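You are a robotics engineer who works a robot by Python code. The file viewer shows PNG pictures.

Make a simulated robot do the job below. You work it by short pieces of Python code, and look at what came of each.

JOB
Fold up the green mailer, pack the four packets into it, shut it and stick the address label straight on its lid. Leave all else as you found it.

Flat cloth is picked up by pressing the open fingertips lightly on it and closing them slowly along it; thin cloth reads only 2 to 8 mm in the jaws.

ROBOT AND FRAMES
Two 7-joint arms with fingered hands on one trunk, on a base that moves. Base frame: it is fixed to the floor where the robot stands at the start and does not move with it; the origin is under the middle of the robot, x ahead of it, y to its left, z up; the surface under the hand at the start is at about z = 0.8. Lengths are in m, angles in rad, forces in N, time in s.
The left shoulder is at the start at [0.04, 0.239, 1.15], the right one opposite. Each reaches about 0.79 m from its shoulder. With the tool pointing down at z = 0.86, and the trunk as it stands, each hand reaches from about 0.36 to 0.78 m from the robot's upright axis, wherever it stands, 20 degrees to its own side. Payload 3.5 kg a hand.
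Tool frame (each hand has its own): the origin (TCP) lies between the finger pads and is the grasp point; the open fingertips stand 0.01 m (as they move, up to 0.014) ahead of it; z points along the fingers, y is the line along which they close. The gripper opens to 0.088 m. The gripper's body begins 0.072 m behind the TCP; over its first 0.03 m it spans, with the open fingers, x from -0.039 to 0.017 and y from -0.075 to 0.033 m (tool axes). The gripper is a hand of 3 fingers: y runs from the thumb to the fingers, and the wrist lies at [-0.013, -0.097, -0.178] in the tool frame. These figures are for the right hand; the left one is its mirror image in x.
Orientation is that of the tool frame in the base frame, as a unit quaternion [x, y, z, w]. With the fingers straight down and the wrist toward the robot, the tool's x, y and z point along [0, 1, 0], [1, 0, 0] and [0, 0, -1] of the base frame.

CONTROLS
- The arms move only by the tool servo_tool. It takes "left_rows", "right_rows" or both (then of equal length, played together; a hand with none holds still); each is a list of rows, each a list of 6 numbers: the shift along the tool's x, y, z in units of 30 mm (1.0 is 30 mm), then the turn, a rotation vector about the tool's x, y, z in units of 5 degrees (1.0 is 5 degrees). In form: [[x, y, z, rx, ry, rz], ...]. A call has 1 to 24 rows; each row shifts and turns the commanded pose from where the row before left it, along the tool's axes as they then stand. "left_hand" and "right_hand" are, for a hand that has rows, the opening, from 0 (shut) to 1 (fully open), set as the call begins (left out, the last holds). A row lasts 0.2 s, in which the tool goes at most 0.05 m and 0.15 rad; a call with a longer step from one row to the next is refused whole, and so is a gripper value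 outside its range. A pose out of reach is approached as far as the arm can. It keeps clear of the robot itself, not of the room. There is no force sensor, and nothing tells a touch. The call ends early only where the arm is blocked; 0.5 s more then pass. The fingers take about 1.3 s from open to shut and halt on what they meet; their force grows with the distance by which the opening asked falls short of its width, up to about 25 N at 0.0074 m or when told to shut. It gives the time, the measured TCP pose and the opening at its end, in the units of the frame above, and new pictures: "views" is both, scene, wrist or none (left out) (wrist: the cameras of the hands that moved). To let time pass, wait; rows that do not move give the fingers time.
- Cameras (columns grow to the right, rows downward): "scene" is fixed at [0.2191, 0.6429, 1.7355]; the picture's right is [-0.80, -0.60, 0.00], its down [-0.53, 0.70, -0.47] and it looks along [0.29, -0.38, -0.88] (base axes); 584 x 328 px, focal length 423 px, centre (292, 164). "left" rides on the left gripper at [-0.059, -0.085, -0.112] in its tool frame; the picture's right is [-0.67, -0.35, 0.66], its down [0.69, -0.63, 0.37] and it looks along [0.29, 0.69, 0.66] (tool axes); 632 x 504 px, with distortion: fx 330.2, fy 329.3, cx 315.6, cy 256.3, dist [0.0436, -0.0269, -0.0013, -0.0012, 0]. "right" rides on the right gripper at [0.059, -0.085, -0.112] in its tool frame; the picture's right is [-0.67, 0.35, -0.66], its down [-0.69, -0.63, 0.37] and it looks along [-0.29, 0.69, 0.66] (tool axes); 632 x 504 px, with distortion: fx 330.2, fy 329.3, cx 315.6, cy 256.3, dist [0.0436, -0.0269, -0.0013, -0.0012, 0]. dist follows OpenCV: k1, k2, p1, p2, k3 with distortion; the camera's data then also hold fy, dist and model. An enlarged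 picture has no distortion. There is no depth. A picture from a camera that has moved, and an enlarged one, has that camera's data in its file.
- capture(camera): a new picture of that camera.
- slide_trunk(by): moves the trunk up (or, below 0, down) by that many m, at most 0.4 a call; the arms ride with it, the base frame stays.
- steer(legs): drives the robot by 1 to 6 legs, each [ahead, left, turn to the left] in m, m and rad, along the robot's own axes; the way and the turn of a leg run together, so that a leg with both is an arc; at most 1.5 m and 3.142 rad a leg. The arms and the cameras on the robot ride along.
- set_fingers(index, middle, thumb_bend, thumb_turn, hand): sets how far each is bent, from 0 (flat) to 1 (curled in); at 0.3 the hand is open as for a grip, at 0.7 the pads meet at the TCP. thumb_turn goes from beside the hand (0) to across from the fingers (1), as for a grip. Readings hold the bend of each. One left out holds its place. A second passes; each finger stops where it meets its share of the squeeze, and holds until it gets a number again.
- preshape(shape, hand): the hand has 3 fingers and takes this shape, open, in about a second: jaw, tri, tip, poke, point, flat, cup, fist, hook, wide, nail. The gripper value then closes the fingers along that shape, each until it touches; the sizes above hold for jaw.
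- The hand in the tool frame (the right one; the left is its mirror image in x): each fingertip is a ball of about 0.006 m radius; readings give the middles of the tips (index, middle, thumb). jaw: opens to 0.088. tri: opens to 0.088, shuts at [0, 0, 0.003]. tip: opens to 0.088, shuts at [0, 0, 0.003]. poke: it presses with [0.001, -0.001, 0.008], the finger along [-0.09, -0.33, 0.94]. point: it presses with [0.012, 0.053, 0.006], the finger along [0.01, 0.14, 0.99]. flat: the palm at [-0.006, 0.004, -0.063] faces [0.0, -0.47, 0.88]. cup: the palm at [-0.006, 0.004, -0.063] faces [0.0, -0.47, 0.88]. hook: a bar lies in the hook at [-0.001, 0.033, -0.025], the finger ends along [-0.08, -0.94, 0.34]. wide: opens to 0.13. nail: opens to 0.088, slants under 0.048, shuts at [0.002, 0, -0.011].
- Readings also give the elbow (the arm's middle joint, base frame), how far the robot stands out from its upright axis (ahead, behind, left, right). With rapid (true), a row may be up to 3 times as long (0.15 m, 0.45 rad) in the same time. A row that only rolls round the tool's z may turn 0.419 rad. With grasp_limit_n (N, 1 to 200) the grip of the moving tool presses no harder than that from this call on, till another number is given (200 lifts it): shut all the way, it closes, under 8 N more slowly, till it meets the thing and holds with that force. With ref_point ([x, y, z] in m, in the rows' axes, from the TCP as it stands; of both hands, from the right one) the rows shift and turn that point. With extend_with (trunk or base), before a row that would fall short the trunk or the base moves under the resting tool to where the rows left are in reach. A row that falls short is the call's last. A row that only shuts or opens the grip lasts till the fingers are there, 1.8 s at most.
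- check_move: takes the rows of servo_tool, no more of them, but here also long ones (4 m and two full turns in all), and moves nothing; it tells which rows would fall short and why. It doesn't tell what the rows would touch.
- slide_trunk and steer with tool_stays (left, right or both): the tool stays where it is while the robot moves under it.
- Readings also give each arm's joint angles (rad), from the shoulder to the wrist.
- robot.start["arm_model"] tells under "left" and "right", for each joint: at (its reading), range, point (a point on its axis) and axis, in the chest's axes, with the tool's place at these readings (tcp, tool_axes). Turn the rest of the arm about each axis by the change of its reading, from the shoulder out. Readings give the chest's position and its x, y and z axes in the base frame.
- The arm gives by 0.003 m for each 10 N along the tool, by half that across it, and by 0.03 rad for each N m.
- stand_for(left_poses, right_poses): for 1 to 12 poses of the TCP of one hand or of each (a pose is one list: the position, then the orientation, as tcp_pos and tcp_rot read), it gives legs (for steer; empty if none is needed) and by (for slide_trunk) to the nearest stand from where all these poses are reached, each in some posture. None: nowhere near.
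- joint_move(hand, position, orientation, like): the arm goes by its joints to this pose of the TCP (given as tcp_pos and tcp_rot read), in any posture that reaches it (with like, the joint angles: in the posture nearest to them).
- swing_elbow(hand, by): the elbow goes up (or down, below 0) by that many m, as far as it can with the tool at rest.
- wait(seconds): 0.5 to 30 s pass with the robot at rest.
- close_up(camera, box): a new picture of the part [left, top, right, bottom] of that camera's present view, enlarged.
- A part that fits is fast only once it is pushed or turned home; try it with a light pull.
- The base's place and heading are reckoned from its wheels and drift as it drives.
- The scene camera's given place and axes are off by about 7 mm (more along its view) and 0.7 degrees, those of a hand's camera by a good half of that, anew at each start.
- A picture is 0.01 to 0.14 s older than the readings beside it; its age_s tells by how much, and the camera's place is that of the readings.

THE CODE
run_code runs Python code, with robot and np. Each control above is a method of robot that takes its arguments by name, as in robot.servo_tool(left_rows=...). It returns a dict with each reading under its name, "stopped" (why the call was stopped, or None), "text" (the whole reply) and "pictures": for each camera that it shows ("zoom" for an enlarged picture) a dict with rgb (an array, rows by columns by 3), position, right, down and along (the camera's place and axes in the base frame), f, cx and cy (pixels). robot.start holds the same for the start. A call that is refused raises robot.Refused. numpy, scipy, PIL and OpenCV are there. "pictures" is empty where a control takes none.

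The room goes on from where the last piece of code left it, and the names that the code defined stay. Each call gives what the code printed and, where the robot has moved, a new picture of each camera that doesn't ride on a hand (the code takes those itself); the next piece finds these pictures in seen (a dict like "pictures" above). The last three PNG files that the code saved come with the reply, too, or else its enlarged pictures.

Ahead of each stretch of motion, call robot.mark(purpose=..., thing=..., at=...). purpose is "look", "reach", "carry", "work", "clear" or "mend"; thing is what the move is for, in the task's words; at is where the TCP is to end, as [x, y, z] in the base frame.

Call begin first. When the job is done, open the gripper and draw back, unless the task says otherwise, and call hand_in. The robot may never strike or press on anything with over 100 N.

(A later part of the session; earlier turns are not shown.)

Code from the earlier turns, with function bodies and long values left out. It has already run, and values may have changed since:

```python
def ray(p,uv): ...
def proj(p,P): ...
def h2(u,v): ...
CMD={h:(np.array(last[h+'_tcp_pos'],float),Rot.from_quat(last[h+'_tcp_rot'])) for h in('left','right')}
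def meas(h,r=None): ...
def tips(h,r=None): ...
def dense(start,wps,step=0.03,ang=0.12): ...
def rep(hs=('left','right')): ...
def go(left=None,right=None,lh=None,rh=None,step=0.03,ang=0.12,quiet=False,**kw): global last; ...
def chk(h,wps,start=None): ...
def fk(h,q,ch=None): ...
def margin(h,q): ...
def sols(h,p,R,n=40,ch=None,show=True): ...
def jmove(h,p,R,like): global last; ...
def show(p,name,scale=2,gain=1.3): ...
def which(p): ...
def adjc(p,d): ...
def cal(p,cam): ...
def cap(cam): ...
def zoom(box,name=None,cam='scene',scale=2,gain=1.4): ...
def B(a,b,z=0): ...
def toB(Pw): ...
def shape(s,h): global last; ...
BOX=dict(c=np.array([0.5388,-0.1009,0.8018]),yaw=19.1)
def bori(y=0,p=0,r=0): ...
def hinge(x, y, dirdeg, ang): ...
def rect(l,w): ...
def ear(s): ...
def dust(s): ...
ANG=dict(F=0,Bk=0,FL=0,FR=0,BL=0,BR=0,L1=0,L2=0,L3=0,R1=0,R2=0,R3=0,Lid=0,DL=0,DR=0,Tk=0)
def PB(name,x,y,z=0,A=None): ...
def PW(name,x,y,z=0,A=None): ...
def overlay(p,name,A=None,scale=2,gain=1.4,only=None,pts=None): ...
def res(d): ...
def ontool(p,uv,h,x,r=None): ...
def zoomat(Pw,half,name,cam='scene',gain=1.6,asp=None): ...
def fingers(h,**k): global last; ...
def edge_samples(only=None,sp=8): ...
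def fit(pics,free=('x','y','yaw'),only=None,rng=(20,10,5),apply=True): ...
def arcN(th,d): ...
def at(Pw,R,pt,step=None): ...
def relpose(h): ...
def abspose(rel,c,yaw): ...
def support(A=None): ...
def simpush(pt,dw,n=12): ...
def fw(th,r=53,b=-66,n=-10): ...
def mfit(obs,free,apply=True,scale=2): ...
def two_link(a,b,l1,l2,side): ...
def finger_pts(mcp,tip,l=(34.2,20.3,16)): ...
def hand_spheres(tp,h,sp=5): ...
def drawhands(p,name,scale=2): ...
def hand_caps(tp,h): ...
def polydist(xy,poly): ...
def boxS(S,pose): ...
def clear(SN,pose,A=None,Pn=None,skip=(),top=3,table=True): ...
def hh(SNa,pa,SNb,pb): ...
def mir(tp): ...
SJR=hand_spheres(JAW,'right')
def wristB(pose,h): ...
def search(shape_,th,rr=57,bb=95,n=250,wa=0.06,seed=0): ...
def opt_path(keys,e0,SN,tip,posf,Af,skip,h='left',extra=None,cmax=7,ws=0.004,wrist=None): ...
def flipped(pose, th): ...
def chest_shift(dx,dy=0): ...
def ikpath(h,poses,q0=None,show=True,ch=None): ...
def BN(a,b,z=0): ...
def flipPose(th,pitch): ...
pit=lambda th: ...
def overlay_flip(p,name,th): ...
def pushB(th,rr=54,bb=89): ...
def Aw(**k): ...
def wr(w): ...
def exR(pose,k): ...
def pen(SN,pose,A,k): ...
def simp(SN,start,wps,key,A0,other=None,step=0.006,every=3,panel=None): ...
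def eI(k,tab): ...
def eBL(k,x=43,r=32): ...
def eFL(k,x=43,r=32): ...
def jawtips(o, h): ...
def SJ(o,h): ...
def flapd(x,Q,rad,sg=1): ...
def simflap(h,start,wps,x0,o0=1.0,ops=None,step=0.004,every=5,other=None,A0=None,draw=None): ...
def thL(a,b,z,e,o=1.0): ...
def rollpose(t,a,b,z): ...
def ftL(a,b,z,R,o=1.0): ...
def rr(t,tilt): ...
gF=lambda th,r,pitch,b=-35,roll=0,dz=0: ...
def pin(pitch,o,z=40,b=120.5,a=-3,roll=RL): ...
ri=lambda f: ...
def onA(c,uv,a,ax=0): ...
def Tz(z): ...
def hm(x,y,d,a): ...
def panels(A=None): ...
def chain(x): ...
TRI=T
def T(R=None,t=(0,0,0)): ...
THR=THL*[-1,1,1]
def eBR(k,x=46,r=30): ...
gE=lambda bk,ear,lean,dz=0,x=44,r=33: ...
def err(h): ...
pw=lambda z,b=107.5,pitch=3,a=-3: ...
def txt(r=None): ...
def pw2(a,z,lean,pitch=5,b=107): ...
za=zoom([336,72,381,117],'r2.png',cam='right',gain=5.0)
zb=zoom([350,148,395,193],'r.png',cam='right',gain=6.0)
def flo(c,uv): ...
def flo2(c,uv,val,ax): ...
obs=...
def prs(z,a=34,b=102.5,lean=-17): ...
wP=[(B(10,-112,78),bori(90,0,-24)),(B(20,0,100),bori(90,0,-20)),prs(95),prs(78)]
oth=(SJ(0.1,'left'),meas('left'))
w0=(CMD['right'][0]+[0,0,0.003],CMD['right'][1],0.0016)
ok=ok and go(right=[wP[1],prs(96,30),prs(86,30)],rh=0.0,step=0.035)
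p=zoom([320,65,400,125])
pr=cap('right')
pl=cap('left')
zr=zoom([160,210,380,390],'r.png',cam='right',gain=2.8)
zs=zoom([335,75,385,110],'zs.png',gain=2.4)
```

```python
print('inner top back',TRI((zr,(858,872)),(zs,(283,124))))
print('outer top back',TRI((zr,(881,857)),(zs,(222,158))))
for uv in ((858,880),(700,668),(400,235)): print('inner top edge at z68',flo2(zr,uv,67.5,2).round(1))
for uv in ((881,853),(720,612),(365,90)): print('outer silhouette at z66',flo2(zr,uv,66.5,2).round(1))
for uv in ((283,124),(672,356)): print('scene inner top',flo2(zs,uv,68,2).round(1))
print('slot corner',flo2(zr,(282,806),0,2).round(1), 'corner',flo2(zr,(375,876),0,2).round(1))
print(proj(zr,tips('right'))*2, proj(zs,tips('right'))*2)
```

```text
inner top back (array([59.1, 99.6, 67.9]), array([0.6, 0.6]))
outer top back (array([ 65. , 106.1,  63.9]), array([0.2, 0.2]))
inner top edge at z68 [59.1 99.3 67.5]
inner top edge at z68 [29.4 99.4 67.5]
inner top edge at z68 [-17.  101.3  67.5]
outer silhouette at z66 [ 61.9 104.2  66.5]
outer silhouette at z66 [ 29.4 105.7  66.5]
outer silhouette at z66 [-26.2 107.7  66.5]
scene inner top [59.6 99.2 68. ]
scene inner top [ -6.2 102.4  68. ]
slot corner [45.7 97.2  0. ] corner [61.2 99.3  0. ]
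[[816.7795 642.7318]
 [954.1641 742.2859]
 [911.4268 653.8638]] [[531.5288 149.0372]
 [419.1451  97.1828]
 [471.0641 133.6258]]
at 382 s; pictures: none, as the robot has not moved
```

```python
mfit([(zr,'L3',(0,-58.5,-1.8),(858,875)),(zs,'L3',(0,-58.5,-1.0),(283,124)),(zs,'L1',(66.2,-65,-2.6),(220,162)),(zs,'L1',(0,-65,-2.6),(180,438)),(zr,'base',(47.1,102.3),(282,806)),(p,'base',(-20.5,-104.5),(1075,11)),(p,'base',(-47.1,-104.5),(1160,54)),(zr,'L3',((0,-58.5,-1.8),(0,58.5,-1.8)),(400,235)),(zs,'L3',((0,-58.5,-1.0),(0,58.5,-1.0)),(672,356))],['x','y','yaw','L1'])
rid=PB('L3',0,-28,-1.3); print(rid, BOX)
T45=jawtips(0.45,'right'); FT45=(T45[0]+T45[1])/2
def prs(z,a=28,b=rid[1]+0.3,lean=-12): return at(B(a,b,z),bori(90,0,lean),FT45)
print(clear(SJ(0.45,'right'),prs(72),top=5),hh(SJ(0.45,'right'),prs(72),*oth))
robot.mark(purpose='work',thing='green mailer',at=[float(v) for v in prs(70)[0]])
go(right=[prs(88),prs(80)],rh=0.45,step=0.007); print(toB(tips('right')).round(1))
zr=zoom([160,210,380,390],'r.png',cam='right',gain=2.8)
zs=zoom([335,75,385,110],'zs.png',gain=2.4)
```

```text
{'x': -4.4, 'y': -3.1, 'yaw': -2.3, 'L1': 89.4} res mm 1.5
[ 28.     105.0423  66.7977] {'c': array([ 0.4772, -0.1159,  0.8018]), 'yaw': -0.9932334292683418}
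[(-3.3, 'idx3', 'L2'), (-1.9, 'idx3', 'L3'), (1.5, 'idx3', 'L1'), (9.5, 'mid3', 'BL'), (16.7, 'wrist', 'Tk')] (29.5, 'idx3', 'mid1')
right tcp [ 0.5014 -0.0374  0.8873] err mm [-2.1 -0.5  0.3] ang [ 0.2 -0.2  0.2] w 0.0393 bend [0.52, 0.52, 0.52, 1.0]
[[ 18.4 104.8  81.9]
 [ 32.4 104.9  83.8]
 [ 24.1  52.7  82.6]]
at 384 s; pictures: scene, r.png, zs.png
```

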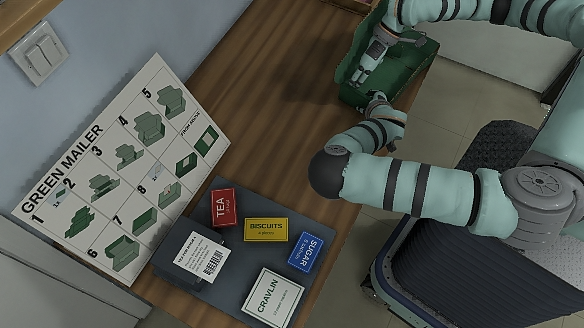

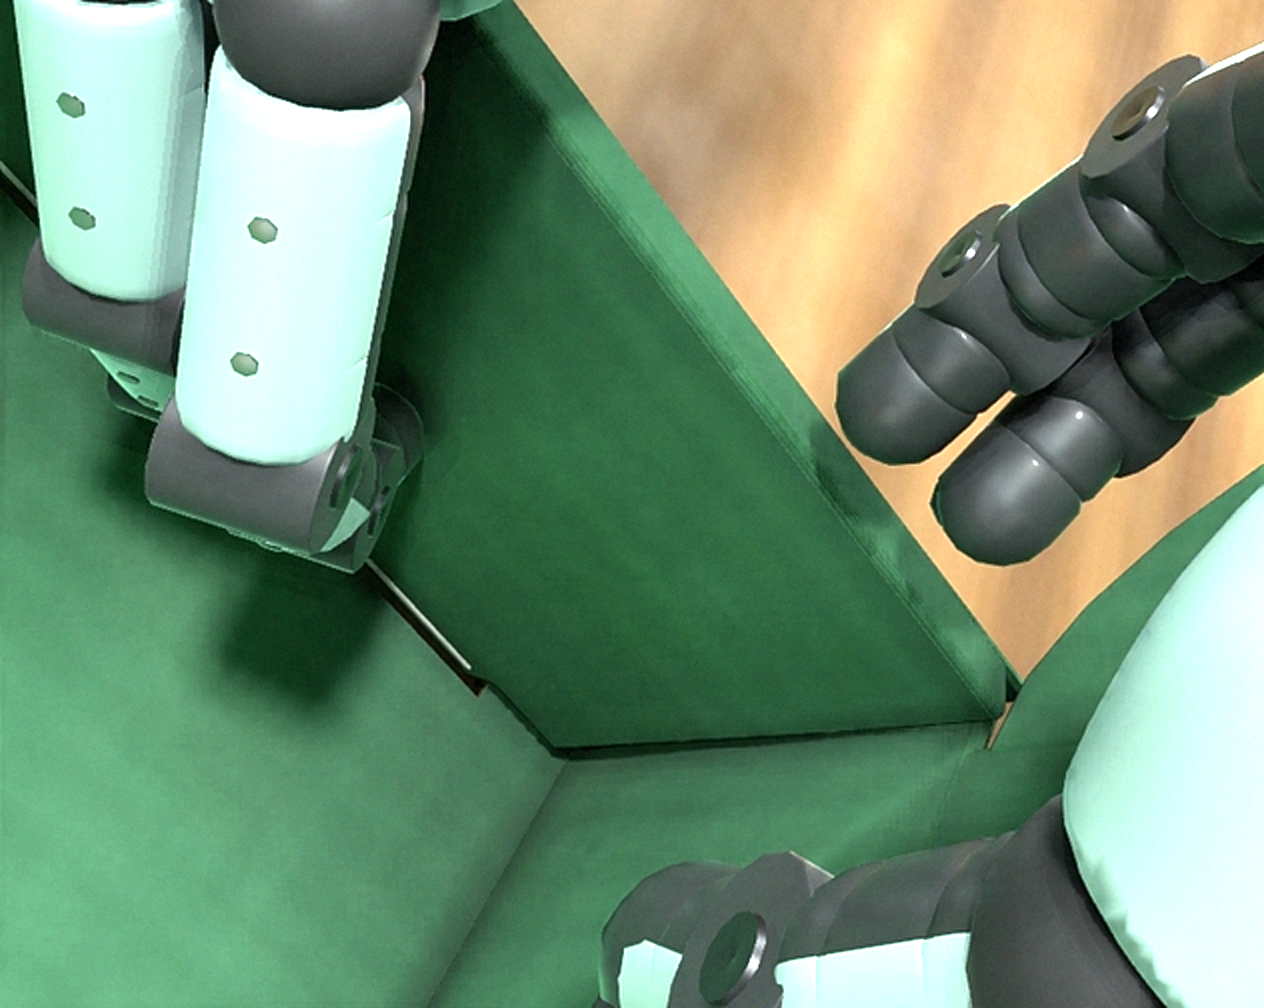

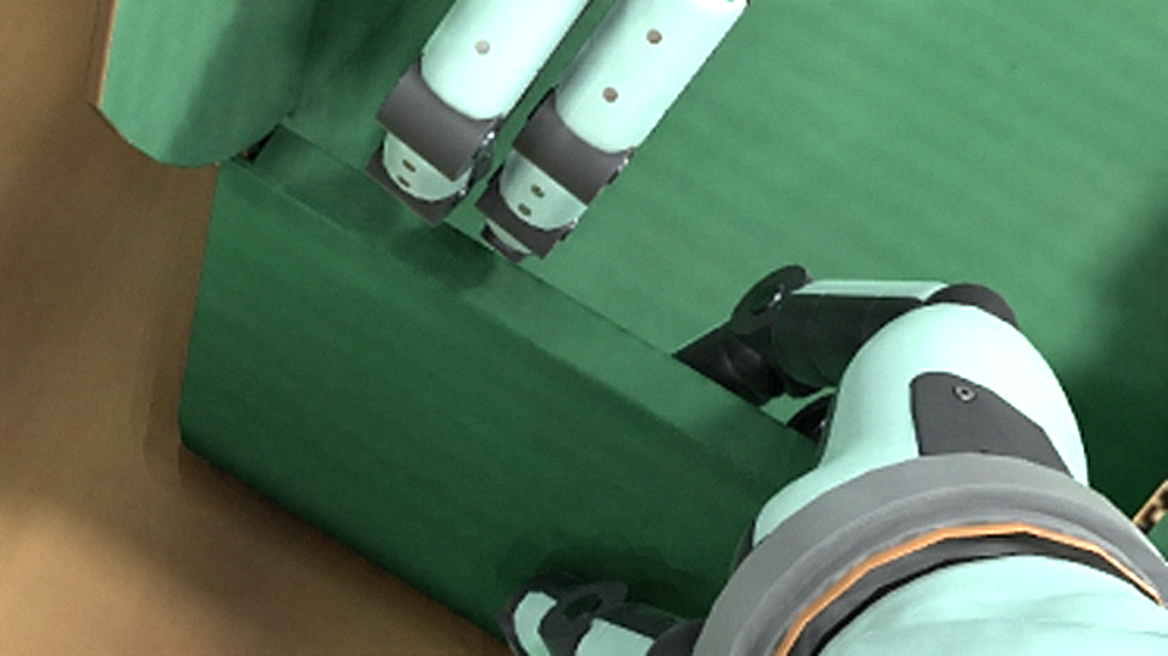

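```python
for z_ in (72,67):
    ok=go(right=[prs(z_,b=rid[1])],step=0.003); txt(); print(toB(tips('right')).round(1).tolist()); rep(['left'])
    if np.linalg.norm(err('right'))>9: break
zr=zoom([160,210,380,390],'r.png',cam='right',gain=2.8)
pr=cap('right'); u=proj(pr,B(40,104,1)); zb=zoom([u[0]-30,u[1]-24,u[0]+30,u[1]+24],'r2.png',cam='right',gain=4.5)
```

```text
right tcp [ 0.5042 -0.037   0.8814] err mm [0.7 0.2 2.4] ang [ 0.3 -0.2  0.2] w 0.0397 bend [0.52, 0.52, 0.52, 1.0]
[[21.2, 105.3, 76.0], [35.2, 105.3, 77.9], [26.9, 53.2, 76.7]]
left tcp [ 0.4747 -0.0073  0.8208] err mm [-1.  -1.1  4.3] ang [-0.3  1.3  0.1] w 0.0099 bend [0.68, 0.65, 0.68, 1.0]
right tcp [ 0.5047 -0.0352  0.8804] err mm [1.2 2.  6.4] ang [ 0.9 -0.3  0.1] w 0.0397 bend [0.54, 0.52, 0.52, 1.0]
[[22.3, 106.1, 75.0], [35.7, 107.1, 77.2], [27.3, 55.0, 75.4]]
left tcp [ 0.4746 -0.0073  0.8208] err mm [-1.1 -1.1  4.3] ang [-0.4  1.4  0.2] w 0.0099 bend [0.68, 0.65, 0.68, 1.0]
at 386 s; pictures: scene, r.png, r2.png
```

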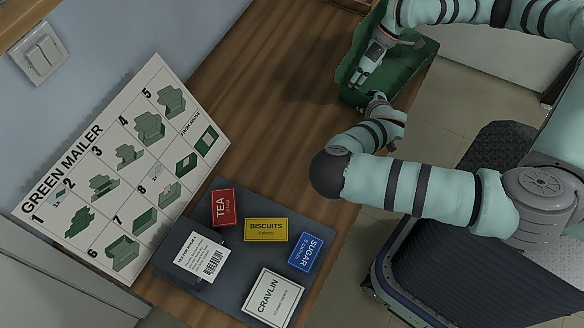

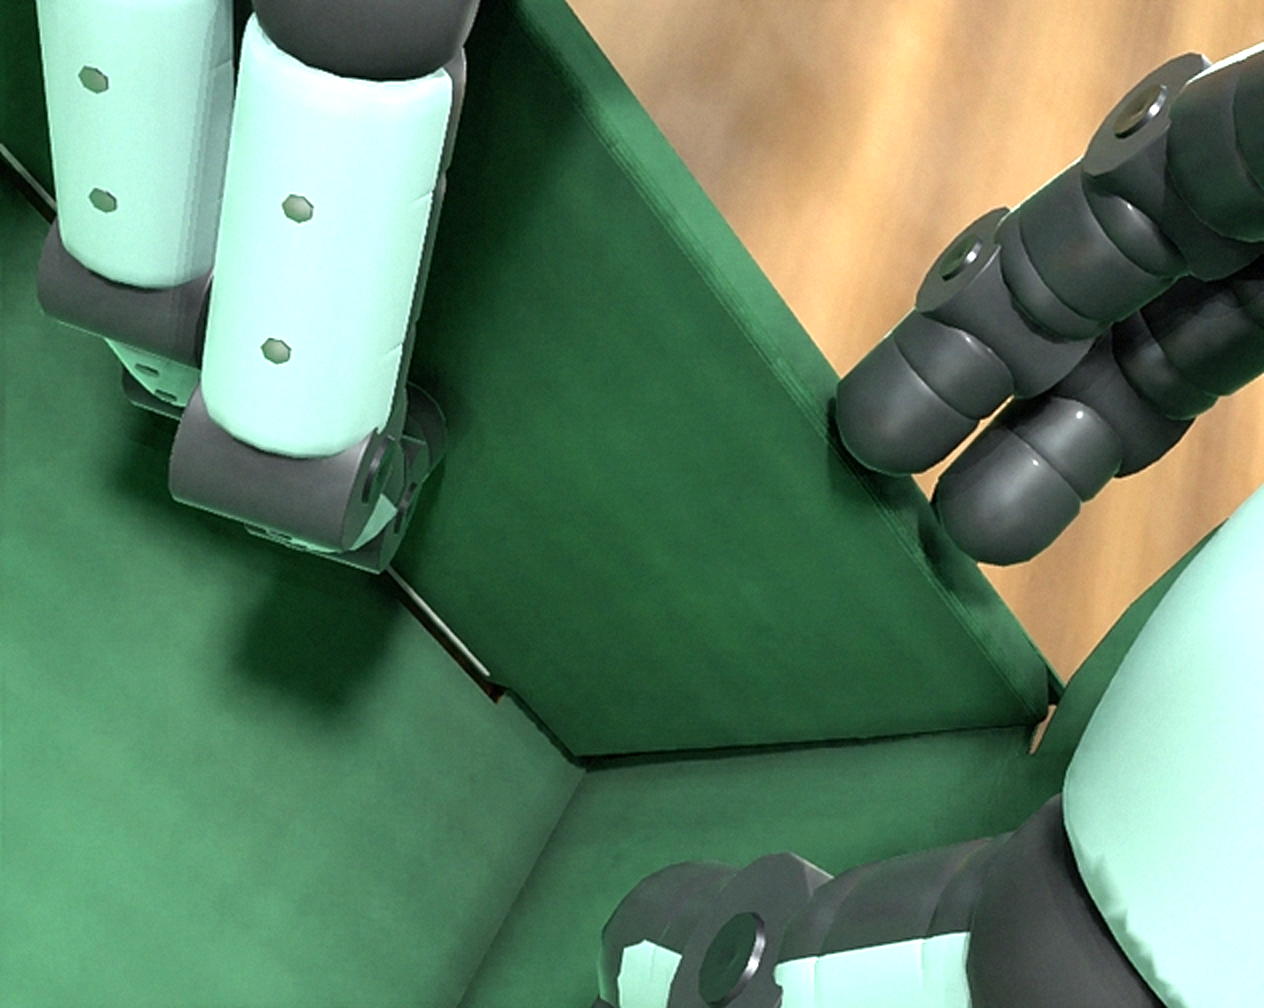

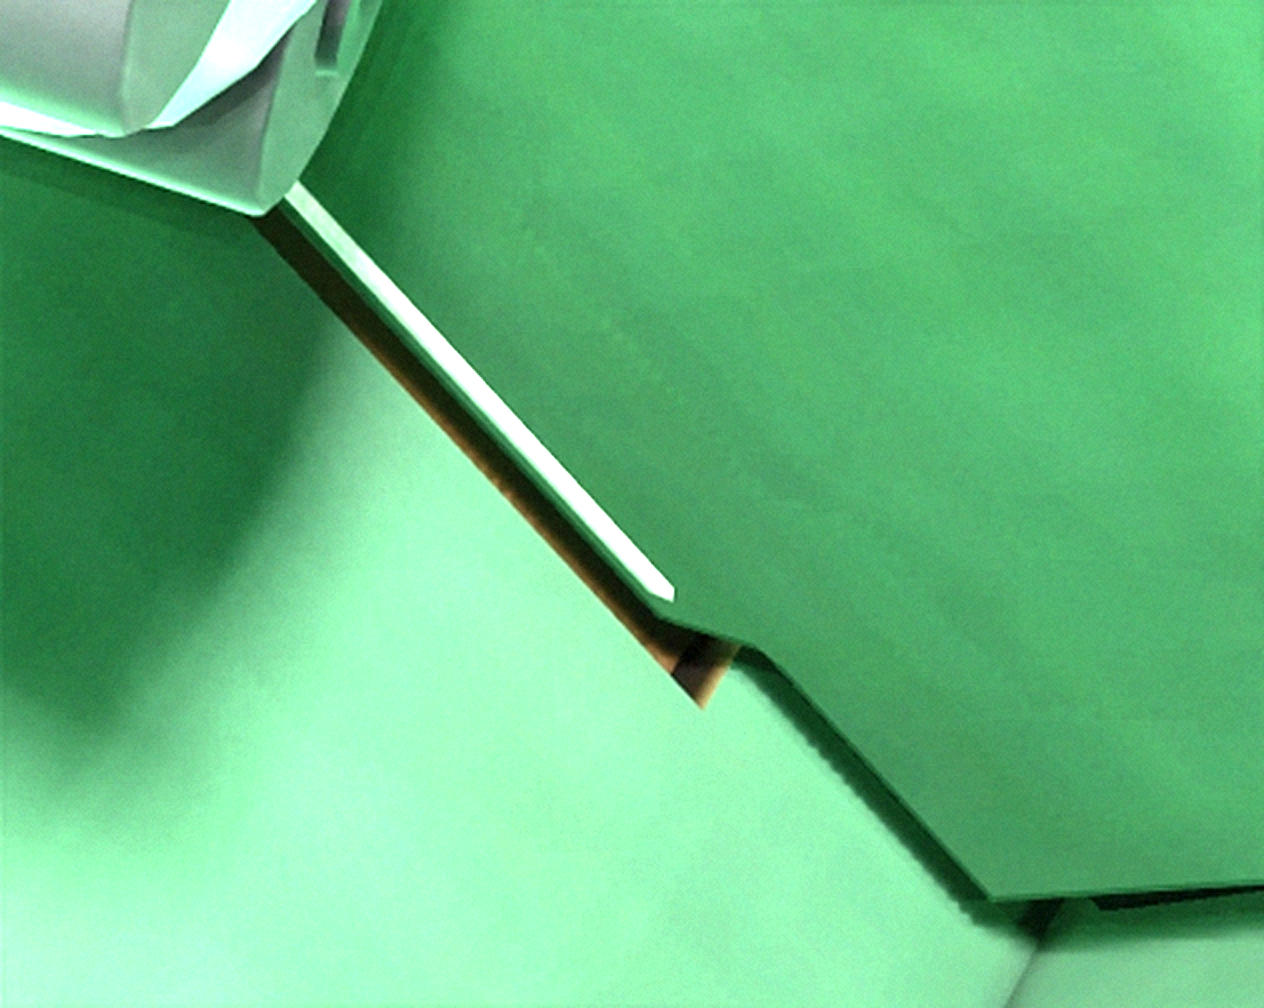

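```python
def tabpos(c,n1,n2,pts,far=None):
    N1,N2=flo2(c,n1,0,2),flo2(c,n2,0,2); ex=(N2-N1)/np.linalg.norm(N2-N1); ey=np.array([-ex[1],ex[0],0]); o=toB(c['position'])
    if ey[1]*N1[1]<0: ey=-ey
    print('slot',N1.round(1),N2.round(1),'far',None if far is None else ((flo2(c,far,0,2)-N2)@ey).round(2))
    for nm,u in pts.items():
        dd=toB(c['position']+ray(c,h2(*u))[0])-o
        print('  ',nm,[(d_,round(float((o+dd*((N2+ey*d_-o)@ey)/(dd@ey))[2]),2),round(float((o+dd*((N2+ey*d_-o)@ey)/(dd@ey)-N2)@ex),2)) for d_ in (0,1,2,3)])
tabpos(zb,(252,218),(702,711),dict(barb_end=(673,601),barb_mid=(470,384),tip=(656,616),shoulder=(761,648),corner=(990,897)),far=(740,645))
```

```text
slot [ 24.2 101.7   0. ] [ 46.3 101.5   0. ] far 2.53
   barb_end [(0, 2.84, -4.66), (1, 1.28, -3.73), (2, -0.27, -2.79), (3, -1.83, -1.86)]
   barb_mid [(0, 2.6, -14.4), (1, 1.04, -13.56), (2, -0.52, -12.72), (3, -2.08, -11.88)]
   tip [(0, 1.63, -4.16), (1, 0.06, -3.22), (2, -1.51, -2.29), (3, -3.08, -1.35)]
   shoulder [(0, 4.63, -2.24), (1, 3.09, -1.29), (2, 1.55, -0.33), (3, 0.01, 0.63)]
   corner [(0, 4.81, 9.43), (1, 3.27, 10.5), (2, 1.73, 11.56), (3, 0.19, 12.63)]
at 386 s; pictures: none, as the robot has not moved
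```

```python
last=robot.servo_tool(left_rows=[[0,0,0,0,0,0]],left_hand=0.0,grasp_limit_n=3); txt()
ok=go(right=[prs(61,b=rid[1]-2.5)],step=0.003); txt(); print(toB(tips('right')).round(1).tolist()); rep(['left'])
zr=zoom([160,210,380,390],'r.png',cam='right',gain=2.8)
pr=cap('right'); u=proj(pr,B(40,104,1)); zb=zoom([u[0]-30,u[1]-24,u[0]+30,u[1]+24],'r2.png',cam='right',gain=4.5)
```

```text
right tcp [ 0.5028 -0.0393  0.8787] err mm [-0.7  0.4 10.7] ang [ 1.7 -0.2 -0.1] w 0.0409 bend [0.5, 0.52, 0.52, 1.0]
[[21.1, 105.2, 74.2], [34.0, 103.0, 75.9], [25.4, 50.9, 73.3]]
left tcp [ 0.4747 -0.0072  0.821 ] err mm [-1.  -1.   4.5] ang [-0.3  1.   0.2] w 0.0107 bend [0.66, 0.64, 0.66, 1.0]
at 387 s; pictures: scene, r.png, r2.png
```

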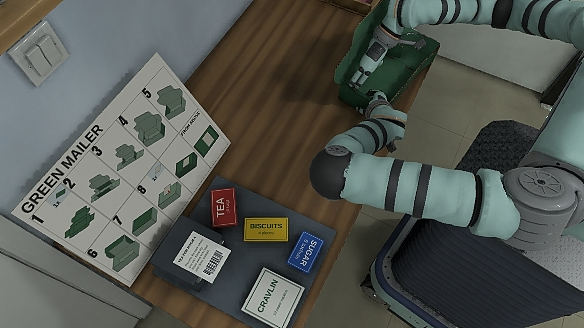

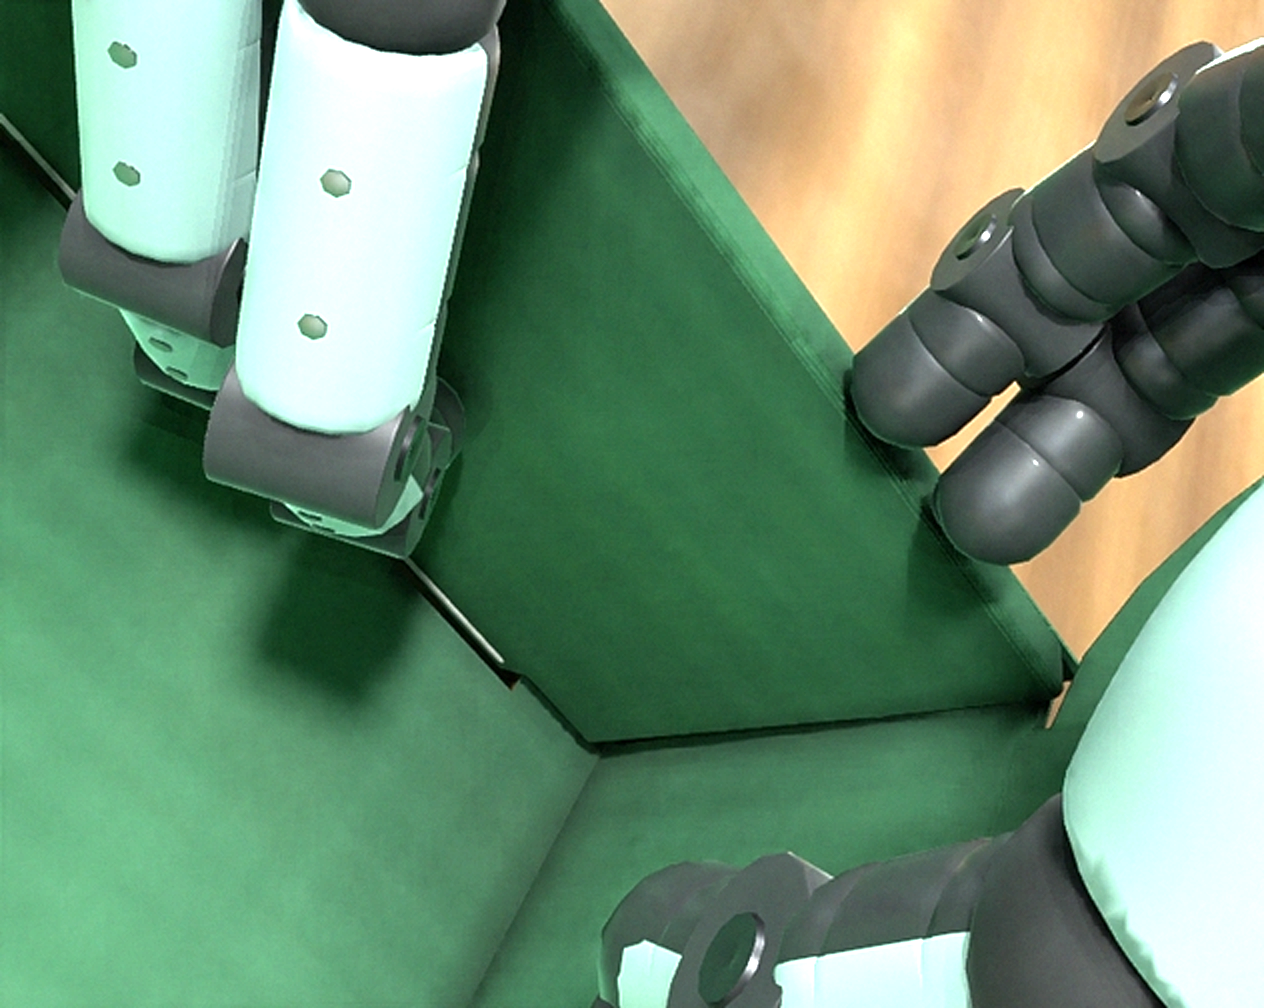

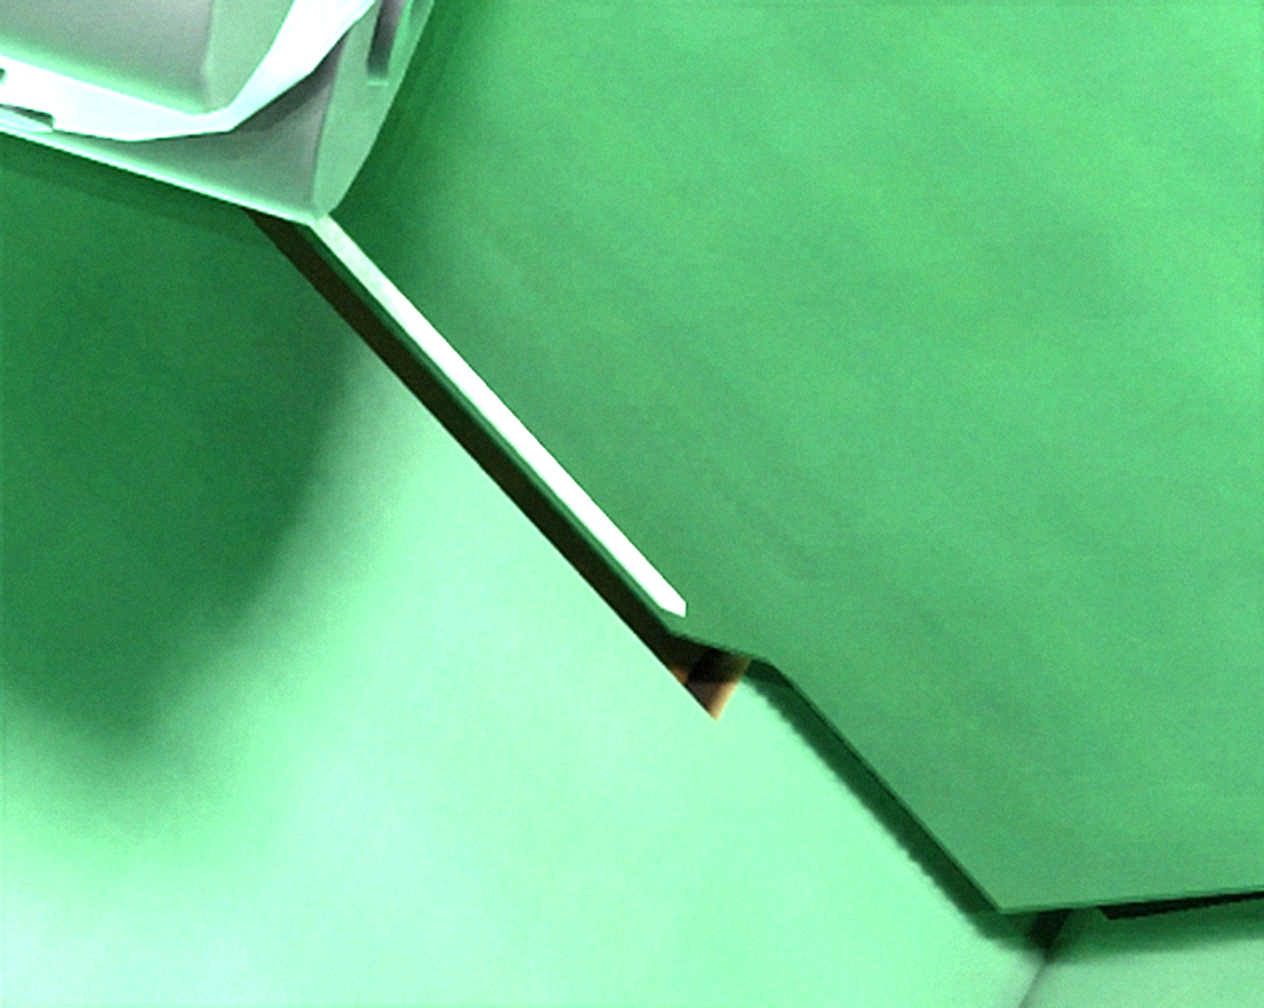

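```python
ANG.update(F=83,Bk=91,BR=81,Lid=-2)
tFR=[(-25,(-6,22,48)),(55,(-2,30,46)),(95,(4,31,44)),(130,(8,27,45)),(168,(6,18,47))]
def eFR(k,x=46,r=28): return at(B(*PB('FR',x,-r,-10,Aw(FR=k))),bori(*eI(k,tFR)),THR)
wT=[prs(100,22,98),(B(-10,-40,115),bori(55,5,8)),at(B(-85,-165,95),bori(5,16,40),THR),at(B(-102,-168,48),bori(-4,20,47),THR)]
wFR=[eFR(-32,44,30)]+[eFR(k) for k in (-5,15,35,55,75,95,112,128,143,156)]
simp(SJR,wT[0],wT[1:]+wFR,'FR',ANG,other=oth,every=6)
ikpath('right',wT+wFR[::2]);
```

```text
0 FR -10 gap 152 th2 [-139.  -93.   71.] (30.2, 'mid3', 'DL') (37.1, 'idx3', 'palm') 
6 FR -10 gap 118 th2 [-104.  -96.   60.] (30.4, 'mid3', 'Lid') (39.4, 'idx3', 'palm') 
12 FR -10 gap 87 th2 [ -71. -100.   48.] (30.5, 'mid2', 'Lid') (57.1, 'idx3', 'mid1') 
18 FR -10 gap 61 th2 [ -39. -104.   37.] (31.3, 'mid2', 'Lid') (84.7, 'idx3', 'mid1') 
24 FR -10 gap 41 th2 [ -10. -101.   25.] (32.9, 'mid2', 'Lid') (120.9, 'idx3', 'mid1') 
30 FR -10 gap 33 th2 [ 17. -98.  15.] (33.7, 'th2', 'F') (161.4, 'idx3', 'mid1') 
36 FR -10 gap 31 th2 [ 41. -97.   6.] (41.2, 'mid3', 'DR') (204.1, 'idx3', 'mid1') 
42 FR -10 gap 28 th2 [ 59. -87.  -3.] (52.0, 'mid3', 'DR') (234.6, 'idx3', 'mid1') 
48 FR -10 gap 11 th2 [ 63. -57. -17.] (53.0, 'th2', 'table') (239.0, 'idx3', 'idx1') 
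54 FR -10 gap 8 th1 [ 59. -52. -19.] (30.4, 'th2', 'table') (217.3, 'idx3', 'idx1') 
60 FR 5 gap 0 th1 [ 60. -43. -13.] (22.2, 'th2', 'R1') (225.1, 'th2', 'idx1') 
66 FR 42 gap 0 th2 [ 45. -28. -10.] (23.3, 'th2', 'R1') (214.4, 'th2', 'idx1') 
72 FR 76 gap 1 th2 [ 46. -28. -11.] (0.8, 'mid3', 'DR') (194.1, 'th2', 'idx1') 
78 FR 107 gap 0 th2 [ 45. -28. -10.] (-6.0, 'mid3', 'DR') (169.2, 'th2', 'idx1') 
84 FR 144 gap 1 th2 [ 46. -28. -11.] (-2.7, 'mid3', 'Lid') (142.3, 'th2', 'idx1') 
86 FR 157 gap 1 th2 [ 46. -28. -11.] (3.4, 'mid3', 'Bk') (136.0, 'th2', 'idx1') 
worst (-6.0, 'mid3', 'DR', 74)
  q [ 1.02  0.67 -0.75  1.75  1.68 -1.43 -0.18] e 0.000 m 0.76 elb [ 0.31 -0.37  1.01]
  q [ 0.75  1.01 -0.55  1.97  1.74 -1.27  0.3 ] e 0.000 m 0.55 elb [ 0.23 -0.47  1.03]
  q [-0.04  1.13 -0.02  2.1   1.62 -0.59  0.48] e 0.000 m 0.42 elb [ 0.05 -0.52  1.01]
  q [-0.2   0.94 -0.01  2.06  1.67 -0.42  0.18] e 0.000 m 0.45 elb [ 0.   -0.49  0.97]
  q [-0.18  0.85 -0.1   2.06  1.48 -0.33  0.22] e 0.000 m 0.46 elb [-0.   -0.47  0.95]
  q [-0.08  0.88 -0.12  1.94  1.8  -0.32 -0.12] e 0.000 m 0.57 elb [ 0.03 -0.47  0.95]
  q [ 0.02  0.81 -0.13  1.88  1.8  -0.37 -0.19] e 0.000 m 0.64 elb [ 0.05 -0.46  0.93]
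  q [ 0.12  0.79 -0.19  1.84  1.78 -0.42 -0.18] e 0.000 m 0.67 elb [ 0.08 -0.45  0.92]
  q [ 0.19  0.81 -0.28  1.84  1.73 -0.45 -0.05] e 0.000 m 0.67 elb [ 0.1  -0.45  0.93]
  q [ 0.22  0.88 -0.39  1.9   1.48 -0.41  0.32] e 0.000 m 0.62 elb [ 0.11 -0.46  0.94]
at 387 s; pictures: none, as the robot has not moved
```

```python
oF=0.55; THo=jawtips(oF,'right')[2]
tFR=[(-25,(-6,22,48)),(45,(-8,34,46)),(95,(0,42,40)),(130,(4,34,40)),(168,(2,18,42))]
def eFR(k,x=46,r=30): return at(B(*PB('FR',x,-r,-10,Aw(FR=k))),bori(*eI(k,tFR)),THo)
wT=[prs(100,22,98),(B(-10,-40,115),bori(55,5,8)),at(B(-88,-165,92),bori(5,16,40),THo),at(B(-108,-175,52),bori(-4,20,47),THo)]
wFR=[eFR(-36,48,31)]+[eFR(k) for k in (-5,15,35,55,75,95,112,128,143,156)]
simp(SJ(oF,'right'),wT[0],wT[1:]+wFR,'FR',ANG,other=oth,every=3)
ikpath('right',wT+wFR[::2]);
```

```text
0 FR -10 gap 154 cam [ -90. -207.    8.] (26.8, 'idx3', 'L2') (33.7, 'idx3', 'palm') 
3 FR -10 gap 150 th2 [-141.  -91.   64.] (32.1, 'mid2', 'Lid') (36.0, 'idx3', 'palm') 
6 FR -10 gap 134 th2 [-124.  -93.   60.] (33.0, 'mid2', 'Lid') (41.1, 'idx3', 'mid1') 
9 FR -10 gap 118 th2 [-107.  -95.   56.] (33.1, 'mid1', 'Lid') (50.4, 'idx3', 'mid1') 
12 FR -10 gap 102 th2 [-90. -97.  52.] (33.4, 'mid1', 'Lid') (62.7, 'idx3', 'mid1') 
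15 FR -10 gap 88 th2 [-74. -99.  48.] (34.0, 'mid1', 'Lid') (76.8, 'idx3', 'mid1') 
18 FR -10 gap 75 th2 [ -57. -101.   44.] (34.9, 'mid1', 'Lid') (92.1, 'idx3', 'mid1') 
21 FR -10 gap 61 th2 [ -42. -101.   38.] (38.1, 'mid1', 'Lid') (107.5, 'idx3', 'mid1') 
24 FR -10 gap 49 th2 [-27. -99.  32.] (42.9, 'mid1', 'Lid') (123.5, 'idx3', 'mid1') 
27 FR -10 gap 38 th2 [-12. -98.  25.] (36.1, 'th2', 'F') (140.3, 'idx3', 'mid1') 
30 FR -10 gap 33 th2 [  2. -96.  19.] (30.8, 'th2', 'F') (157.7, 'idx3', 'mid1') 
33 FR -10 gap 30 th2 [ 16. -95.  14.] (31.0, 'th2', 'F') (175.8, 'idx3', 'mid1') 
36 FR -10 gap 29 th2 [ 30. -95.   8.] (36.9, 'th2', 'F') (194.3, 'idx3', 'mid1') 
39 FR -10 gap 29 th2 [ 44. -94.   3.] (46.3, 'th2', 'F') (213.2, 'idx3', 'mid1') 
42 FR -10 gap 34 th2 [ 58. -94.  -1.] (57.6, 'th2', 'F') (232.1, 'idx3', 'idx1') 
45 FR -10 gap 25 th2 [ 63. -80. -10.] (57.8, 'th2', 'F') (236.1, 'idx3', 'idx1') 
48 FR -10 gap 20 th2 [ 68. -66. -18.] (62.4, 'th2', 'F') (241.0, 'idx3', 'idx1') 
51 FR -10 gap 17 th2 [ 67. -53. -25.] (52.1, 'th2', 'table') (240.0, 'idx3', 'idx1') 
54 FR -10 gap 17 th2 [ 53. -42. -27.] (40.9, 'th2', 'table') (225.2, 'idx3', 'idx1') 
57 FR -10 gap 19 th1 [ 54. -45. -31.] (29.9, 'th2', 'table') (210.8, 'idx3', 'idx1') 
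60 FR -10 gap 5 th1 [ 59. -45. -17.] (24.9, 'th2', 'table') (217.1, 'idx3', 'idx1') 
63 FR 2 gap 0 th2 [ 45. -30. -10.] (24.1, 'th2', 'R1') (222.5, 'idx3', 'idx1') 
66 FR 22 gap 0 th2 [ 45. -30. -10.] (23.4, 'th2', 'R1') (221.9, 'th2', 'idx1') 
69 FR 42 gap 0 th2 [ 45. -30. -10.] (25.2, 'th2', 'R1') (214.4, 'th2', 'idx1') 
72 FR 62 gap 0 th2 [ 45. -30. -10.] (24.3, 'idx3', 'BR') (203.1, 'th2', 'idx1') 
75 FR 82 gap 0 th2 [ 45. -30. -10.] (13.8, 'mid3', 'BR') (188.9, 'th2', 'idx1') 
78 FR 101 gap 0 th2 [ 45. -30. -10.] (5.9, 'mid3', 'BR') (173.7, 'th2', 'idx1') 
81 FR 118 gap 0 th2 [ 45. -30. -10.] (9.8, 'mid3', 'BR') (160.3, 'th2', 'idx1') 
84 FR 136 gap 0 th2 [ 45. -30. -10.] (16.3, 'mid2', 'BR') (147.2, 'th2', 'idx1') 
87 FR 157 gap 1 th2 [ 46. -30. -11.] (9.7, 'thb', 'F') (134.3, 'idx3', 'idx1') 
worst (5.2, 'mid3', 'BR', 79)
  q [ 1.02  0.67 -0.75  1.75  1.68 -1.43 -0.18] e 0.000 m 0.76 elb [ 0.31 -0.37  1.01]
  q [ 0.75  1.01 -0.55  1.97  1.74 -1.27  0.3 ] e 0.000 m 0.55 elb [ 0.23 -0.47  1.03]
  q [-0.15  1.14  0.02  2.14  1.64 -0.56  0.42] e 0.000 m 0.37 elb [ 0.03 -0.52  1.02]
  q [-0.31  0.92  0.06  2.1   1.77 -0.44  0.07] e 0.000 m 0.41 elb [-0.03 -0.48  0.97]
  q [-0.27  0.83 -0.07  2.1   1.55 -0.32  0.11] e 0.000 m 0.42 elb [-0.02 -0.46  0.95]
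  q [-0.19  0.78 -0.05  2.    1.73 -0.31 -0.17] e 0.000 m 0.51 elb [-0.   -0.45  0.93]
  q [-0.11  0.68 -0.05  1.96  1.72 -0.31 -0.32] e 0.000 m 0.56 elb [ 0.01 -0.43  0.91]
  q [-0.04  0.57 -0.06  1.93  1.75 -0.38 -0.51] e 0.000 m 0.58 elb [ 0.03 -0.41  0.89]
  q [ 0.03  0.72 -0.21  1.97  1.39 -0.34  0.01] e 0.000 m 0.55 elb [ 0.06 -0.44  0.91]
  q [ 0.05  0.63 -0.16  2.03  1.16 -0.65  0.46] e 0.000 m 0.48 elb [ 0.06 -0.42  0.89]
at 387 s; pictures: none, as the robot has not moved
```

```python
last=robot.servo_tool(left_rows=[[0,0,0,0,0,0]],left_hand=0.0,grasp_limit_n=9)
robot.mark(purpose='reach',thing='green mailer',at=[float(v) for v in wFR[0][0]])
ok=go(right=[prs(80,26,102)],step=0.012,quiet=True)
zb0=zoomat(B(40,104,1),30,'r2.png',cam='right',gain=4.5)
ok=ok and go(right=wT+wFR[:1],rh=oF,step=0.04,ang=0.14,quiet=True)
robot.mark(purpose='work',thing='green mailer',at=[float(v) for v in wFR[-1][0]])
ok=ok and go(right=wFR[1:],step=0.02,ang=0.14)
gFe=lambda f,ear,lean,dz=0,x=42,r=33:(B(*(PB('FR',x,-r,-1.3,Aw(F=f,FR=ear))+[0,0,dz])),bori(90,0,lean))
e1=wFR[-1]; f1=toB(e1[0]+e1[1].apply(THo))
wX=[at(B(f1[0]+6,f1[1]-8,f1[2]+22),bori(10,14,36),THo),at(B(f1[0]+10,f1[1]-22,84),bori(35,6,20),THo),(B(-30,-116,86),bori(86,0,-8))]
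robot.mark(purpose='reach',thing='green mailer',at=[float(v) for v in gFe(83,85,-12)[0]])
ok=ok and go(right=wX,step=0.025,ang=0.14)
rep(['left']); ANG.update(FR=83)
p=zoom([290,30,430,140]); pr=cap('right'); overlay(p,'z2.png',gain=1.6); overlay(pr,'r.png',gain=1.7)
```

```text
right tcp [ 0.4624 -0.1879  0.8513] err mm [ 1.2 -0.1  0.7] ang [ 0.3 -0.3  0.1] w 0.0489 bend [0.48, 0.48, 0.48, 0.99]
right tcp [ 0.4459 -0.2311  0.8887] err mm [0.7 0.3 0.9] ang [ 0.5 -0.1  0.1] w 0.0491 bend [0.48, 0.48, 0.48, 0.99]
left tcp [ 0.4759 -0.0073  0.8206] err mm [ 0.2 -1.1  4.1] ang [-0.1  1.2  0.2] w 0.0094 bend [0.68, 0.65, 0.67, 1.0]
at 399 s; pictures: scene, r2.png, z2.png, r.png
```

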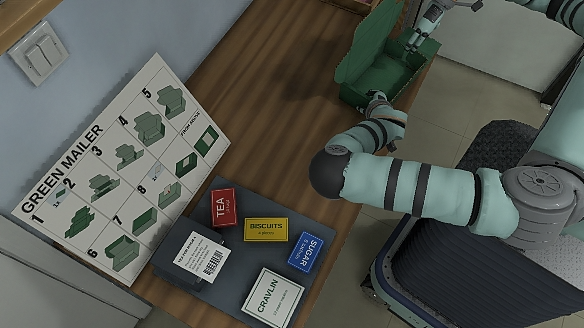

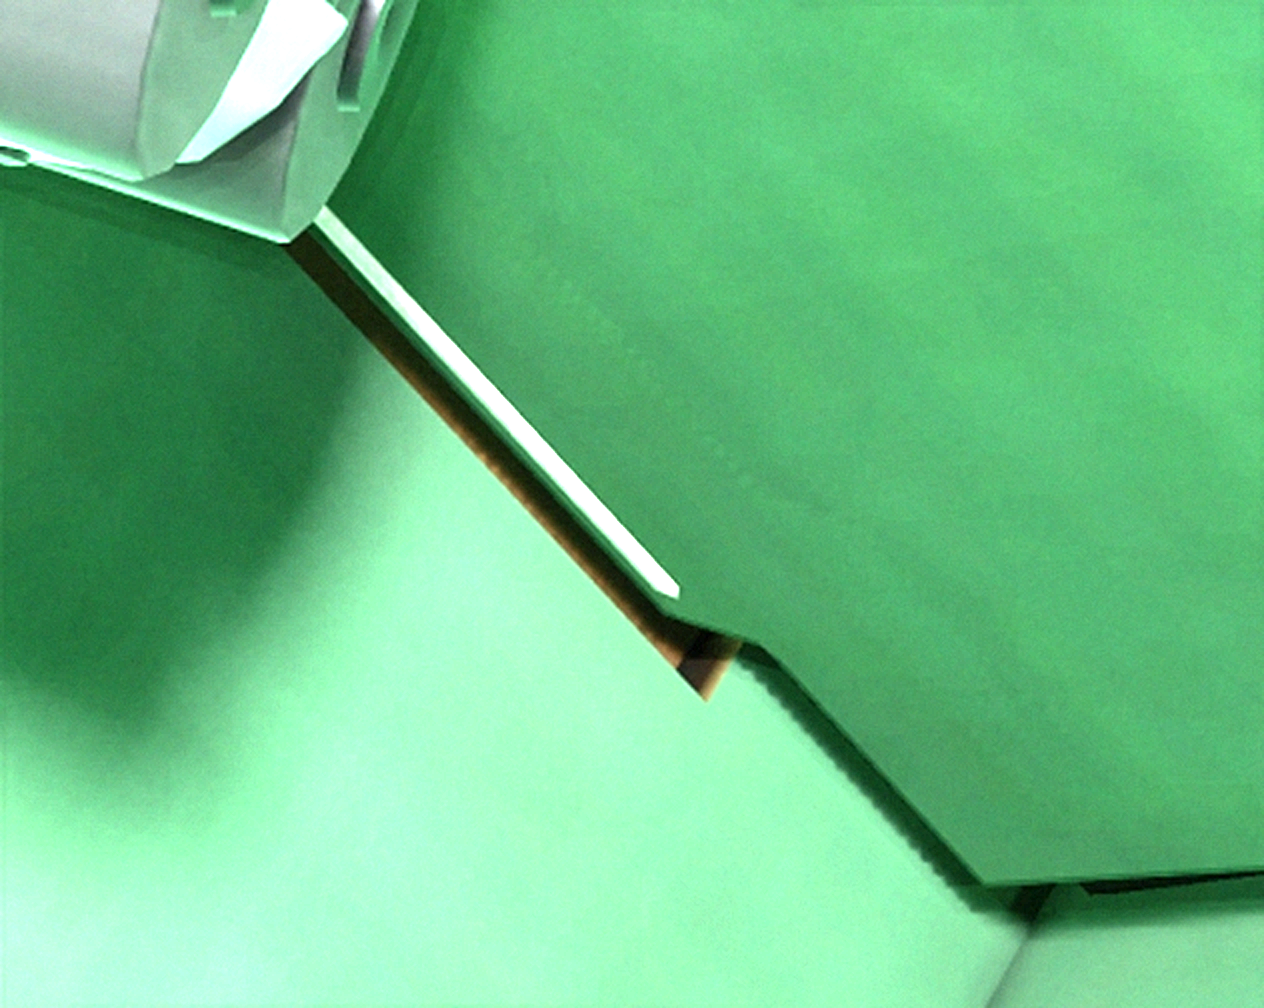

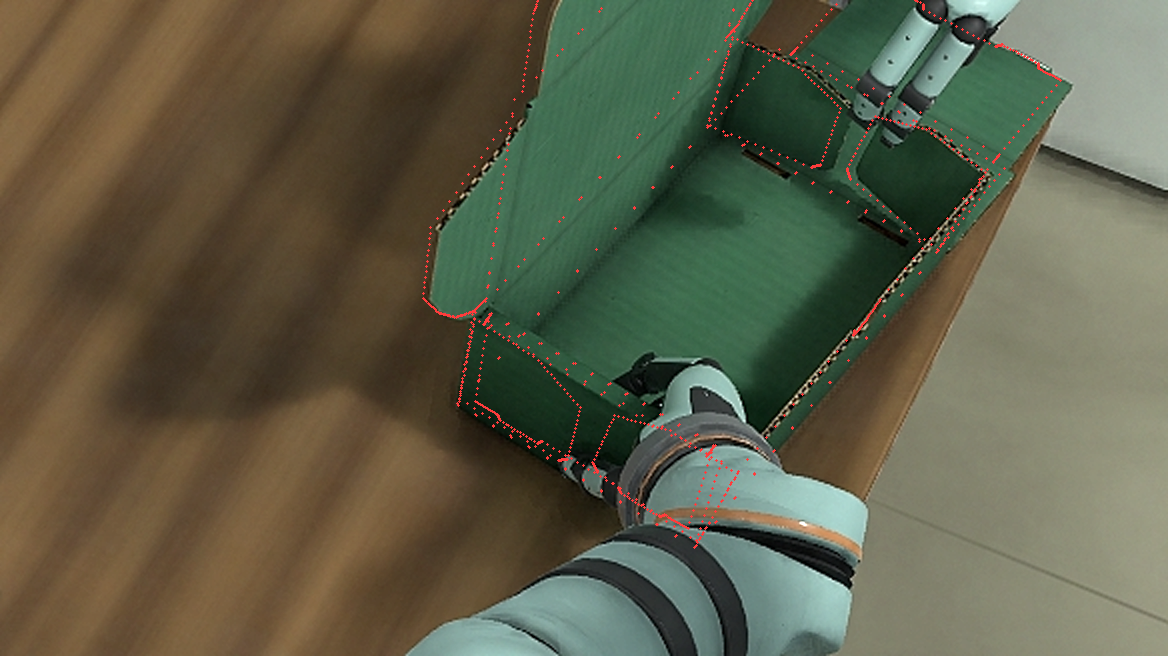

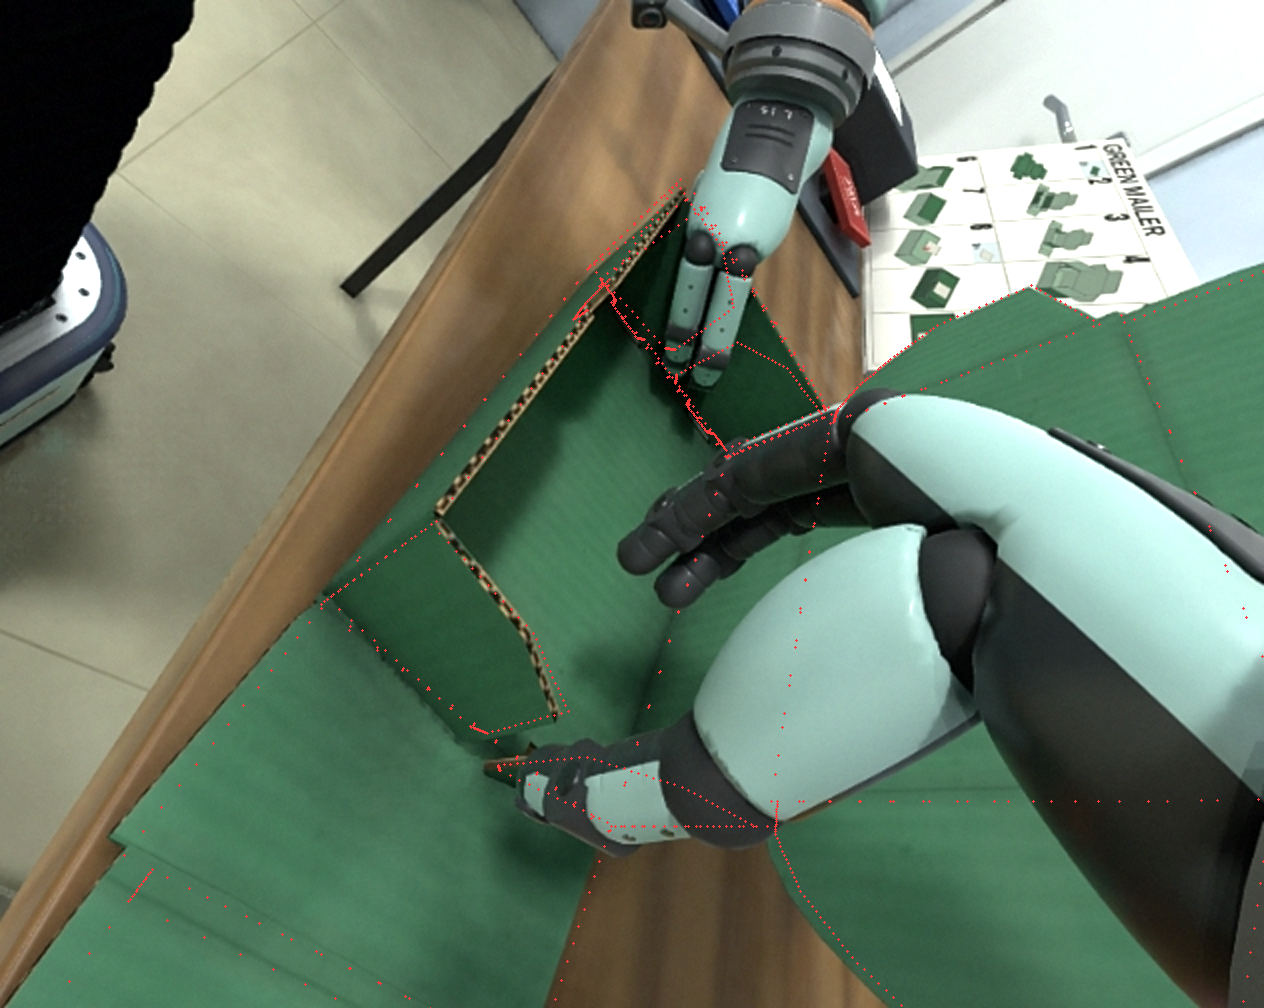

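```python
obs=[(p,'base',(47.1,-104.5),(743,149)),(p,'base',(20.5,-104.5),(788,175)),(p,'base',(-20.5,-104.5),(860,216)),(p,'base',(-47.1,-104.5),(908,242)),(p,'R3',(63.2,-58.5),(1072,86)),(p,'L1',(0,-65,-2.6),(461,410)),(p,'DL',(55,-53.6),(433,302)),(p,'DL',(55,-97),(441,230)),(p,'F',(63.7,108.3,-1.3),(993,176)),(p,'R1',(66.2,-65),(1014,172)),
 (pr,'F',(63.7,108.3,-1.3),(439,514)),(pr,'F',(63.7,-108.3,-1.3),(683,194)),(pr,'R1',(66.2,-65),(111,836)),(pr,'FR',(59.7,-45.4,-1.3),(554,715)),(pr,'FR',(59.7,-6.1,-2.6),(487,738)),(pr,'DL',(55,-97),(1030,289))]
mfit(obs,['x','y','yaw','F','FR','Bk','Lid']); print(BOX)
f0=ANG['F']
ok=go(right=[gFe(f0,86,-12)],step=0.02,quiet=True)
last=robot.servo_tool(right_rows=[[0,0,0,0,0,0]],right_hand=0.0,grasp_limit_n=200); rep(['right'])
zl0=zoom([190,185,290,265],'l0.png',cam='left',gain=2.5)
robot.mark(purpose='work',thing='green mailer',at=[float(v) for v in gFe(91,87,-4,-3)[0]])
ok=ok and go(right=[gFe(91,87,-4,-1),gFe(91,87,-4,-4)],step=0.003,ang=0.04); rep(['left'])
zl=zoom([190,185,290,265],'l.png',cam='left',gain=2.5)
pr=cap('right'); show(pr,'r.png',gain=2)
```

```text
{'x': -1.7, 'y': -1.1, 'yaw': -1.1, 'F': 86.4, 'FR': 84.4, 'Bk': 98.6, 'Lid': -12.6} res mm 5.2
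{'c': array([ 0.4755, -0.117 ,  0.8018]), 'yaw': -2.138690790591312}
right tcp [ 0.4452 -0.2271  0.8384] err mm [-0.3  1.4  1.1] ang [0.2 0.3 0.1] w 0.0001 bend [0.7, 0.71, 0.7, 1.0]
right tcp [ 0.4489 -0.2259  0.833 ] err mm [0.6 1.9 2.9] ang [ 0.3 -0.   0.1] w 0.0001 bend [0.7, 0.71, 0.7, 1.0]
left tcp [ 0.4759 -0.0073  0.8206] err mm [ 0.2 -1.1  4.1] ang [0.  1.  0.3] w 0.0093 bend [0.68, 0.65, 0.67, 1.0]
at 404 s; pictures: scene, l0.png, l.png, r.png
```

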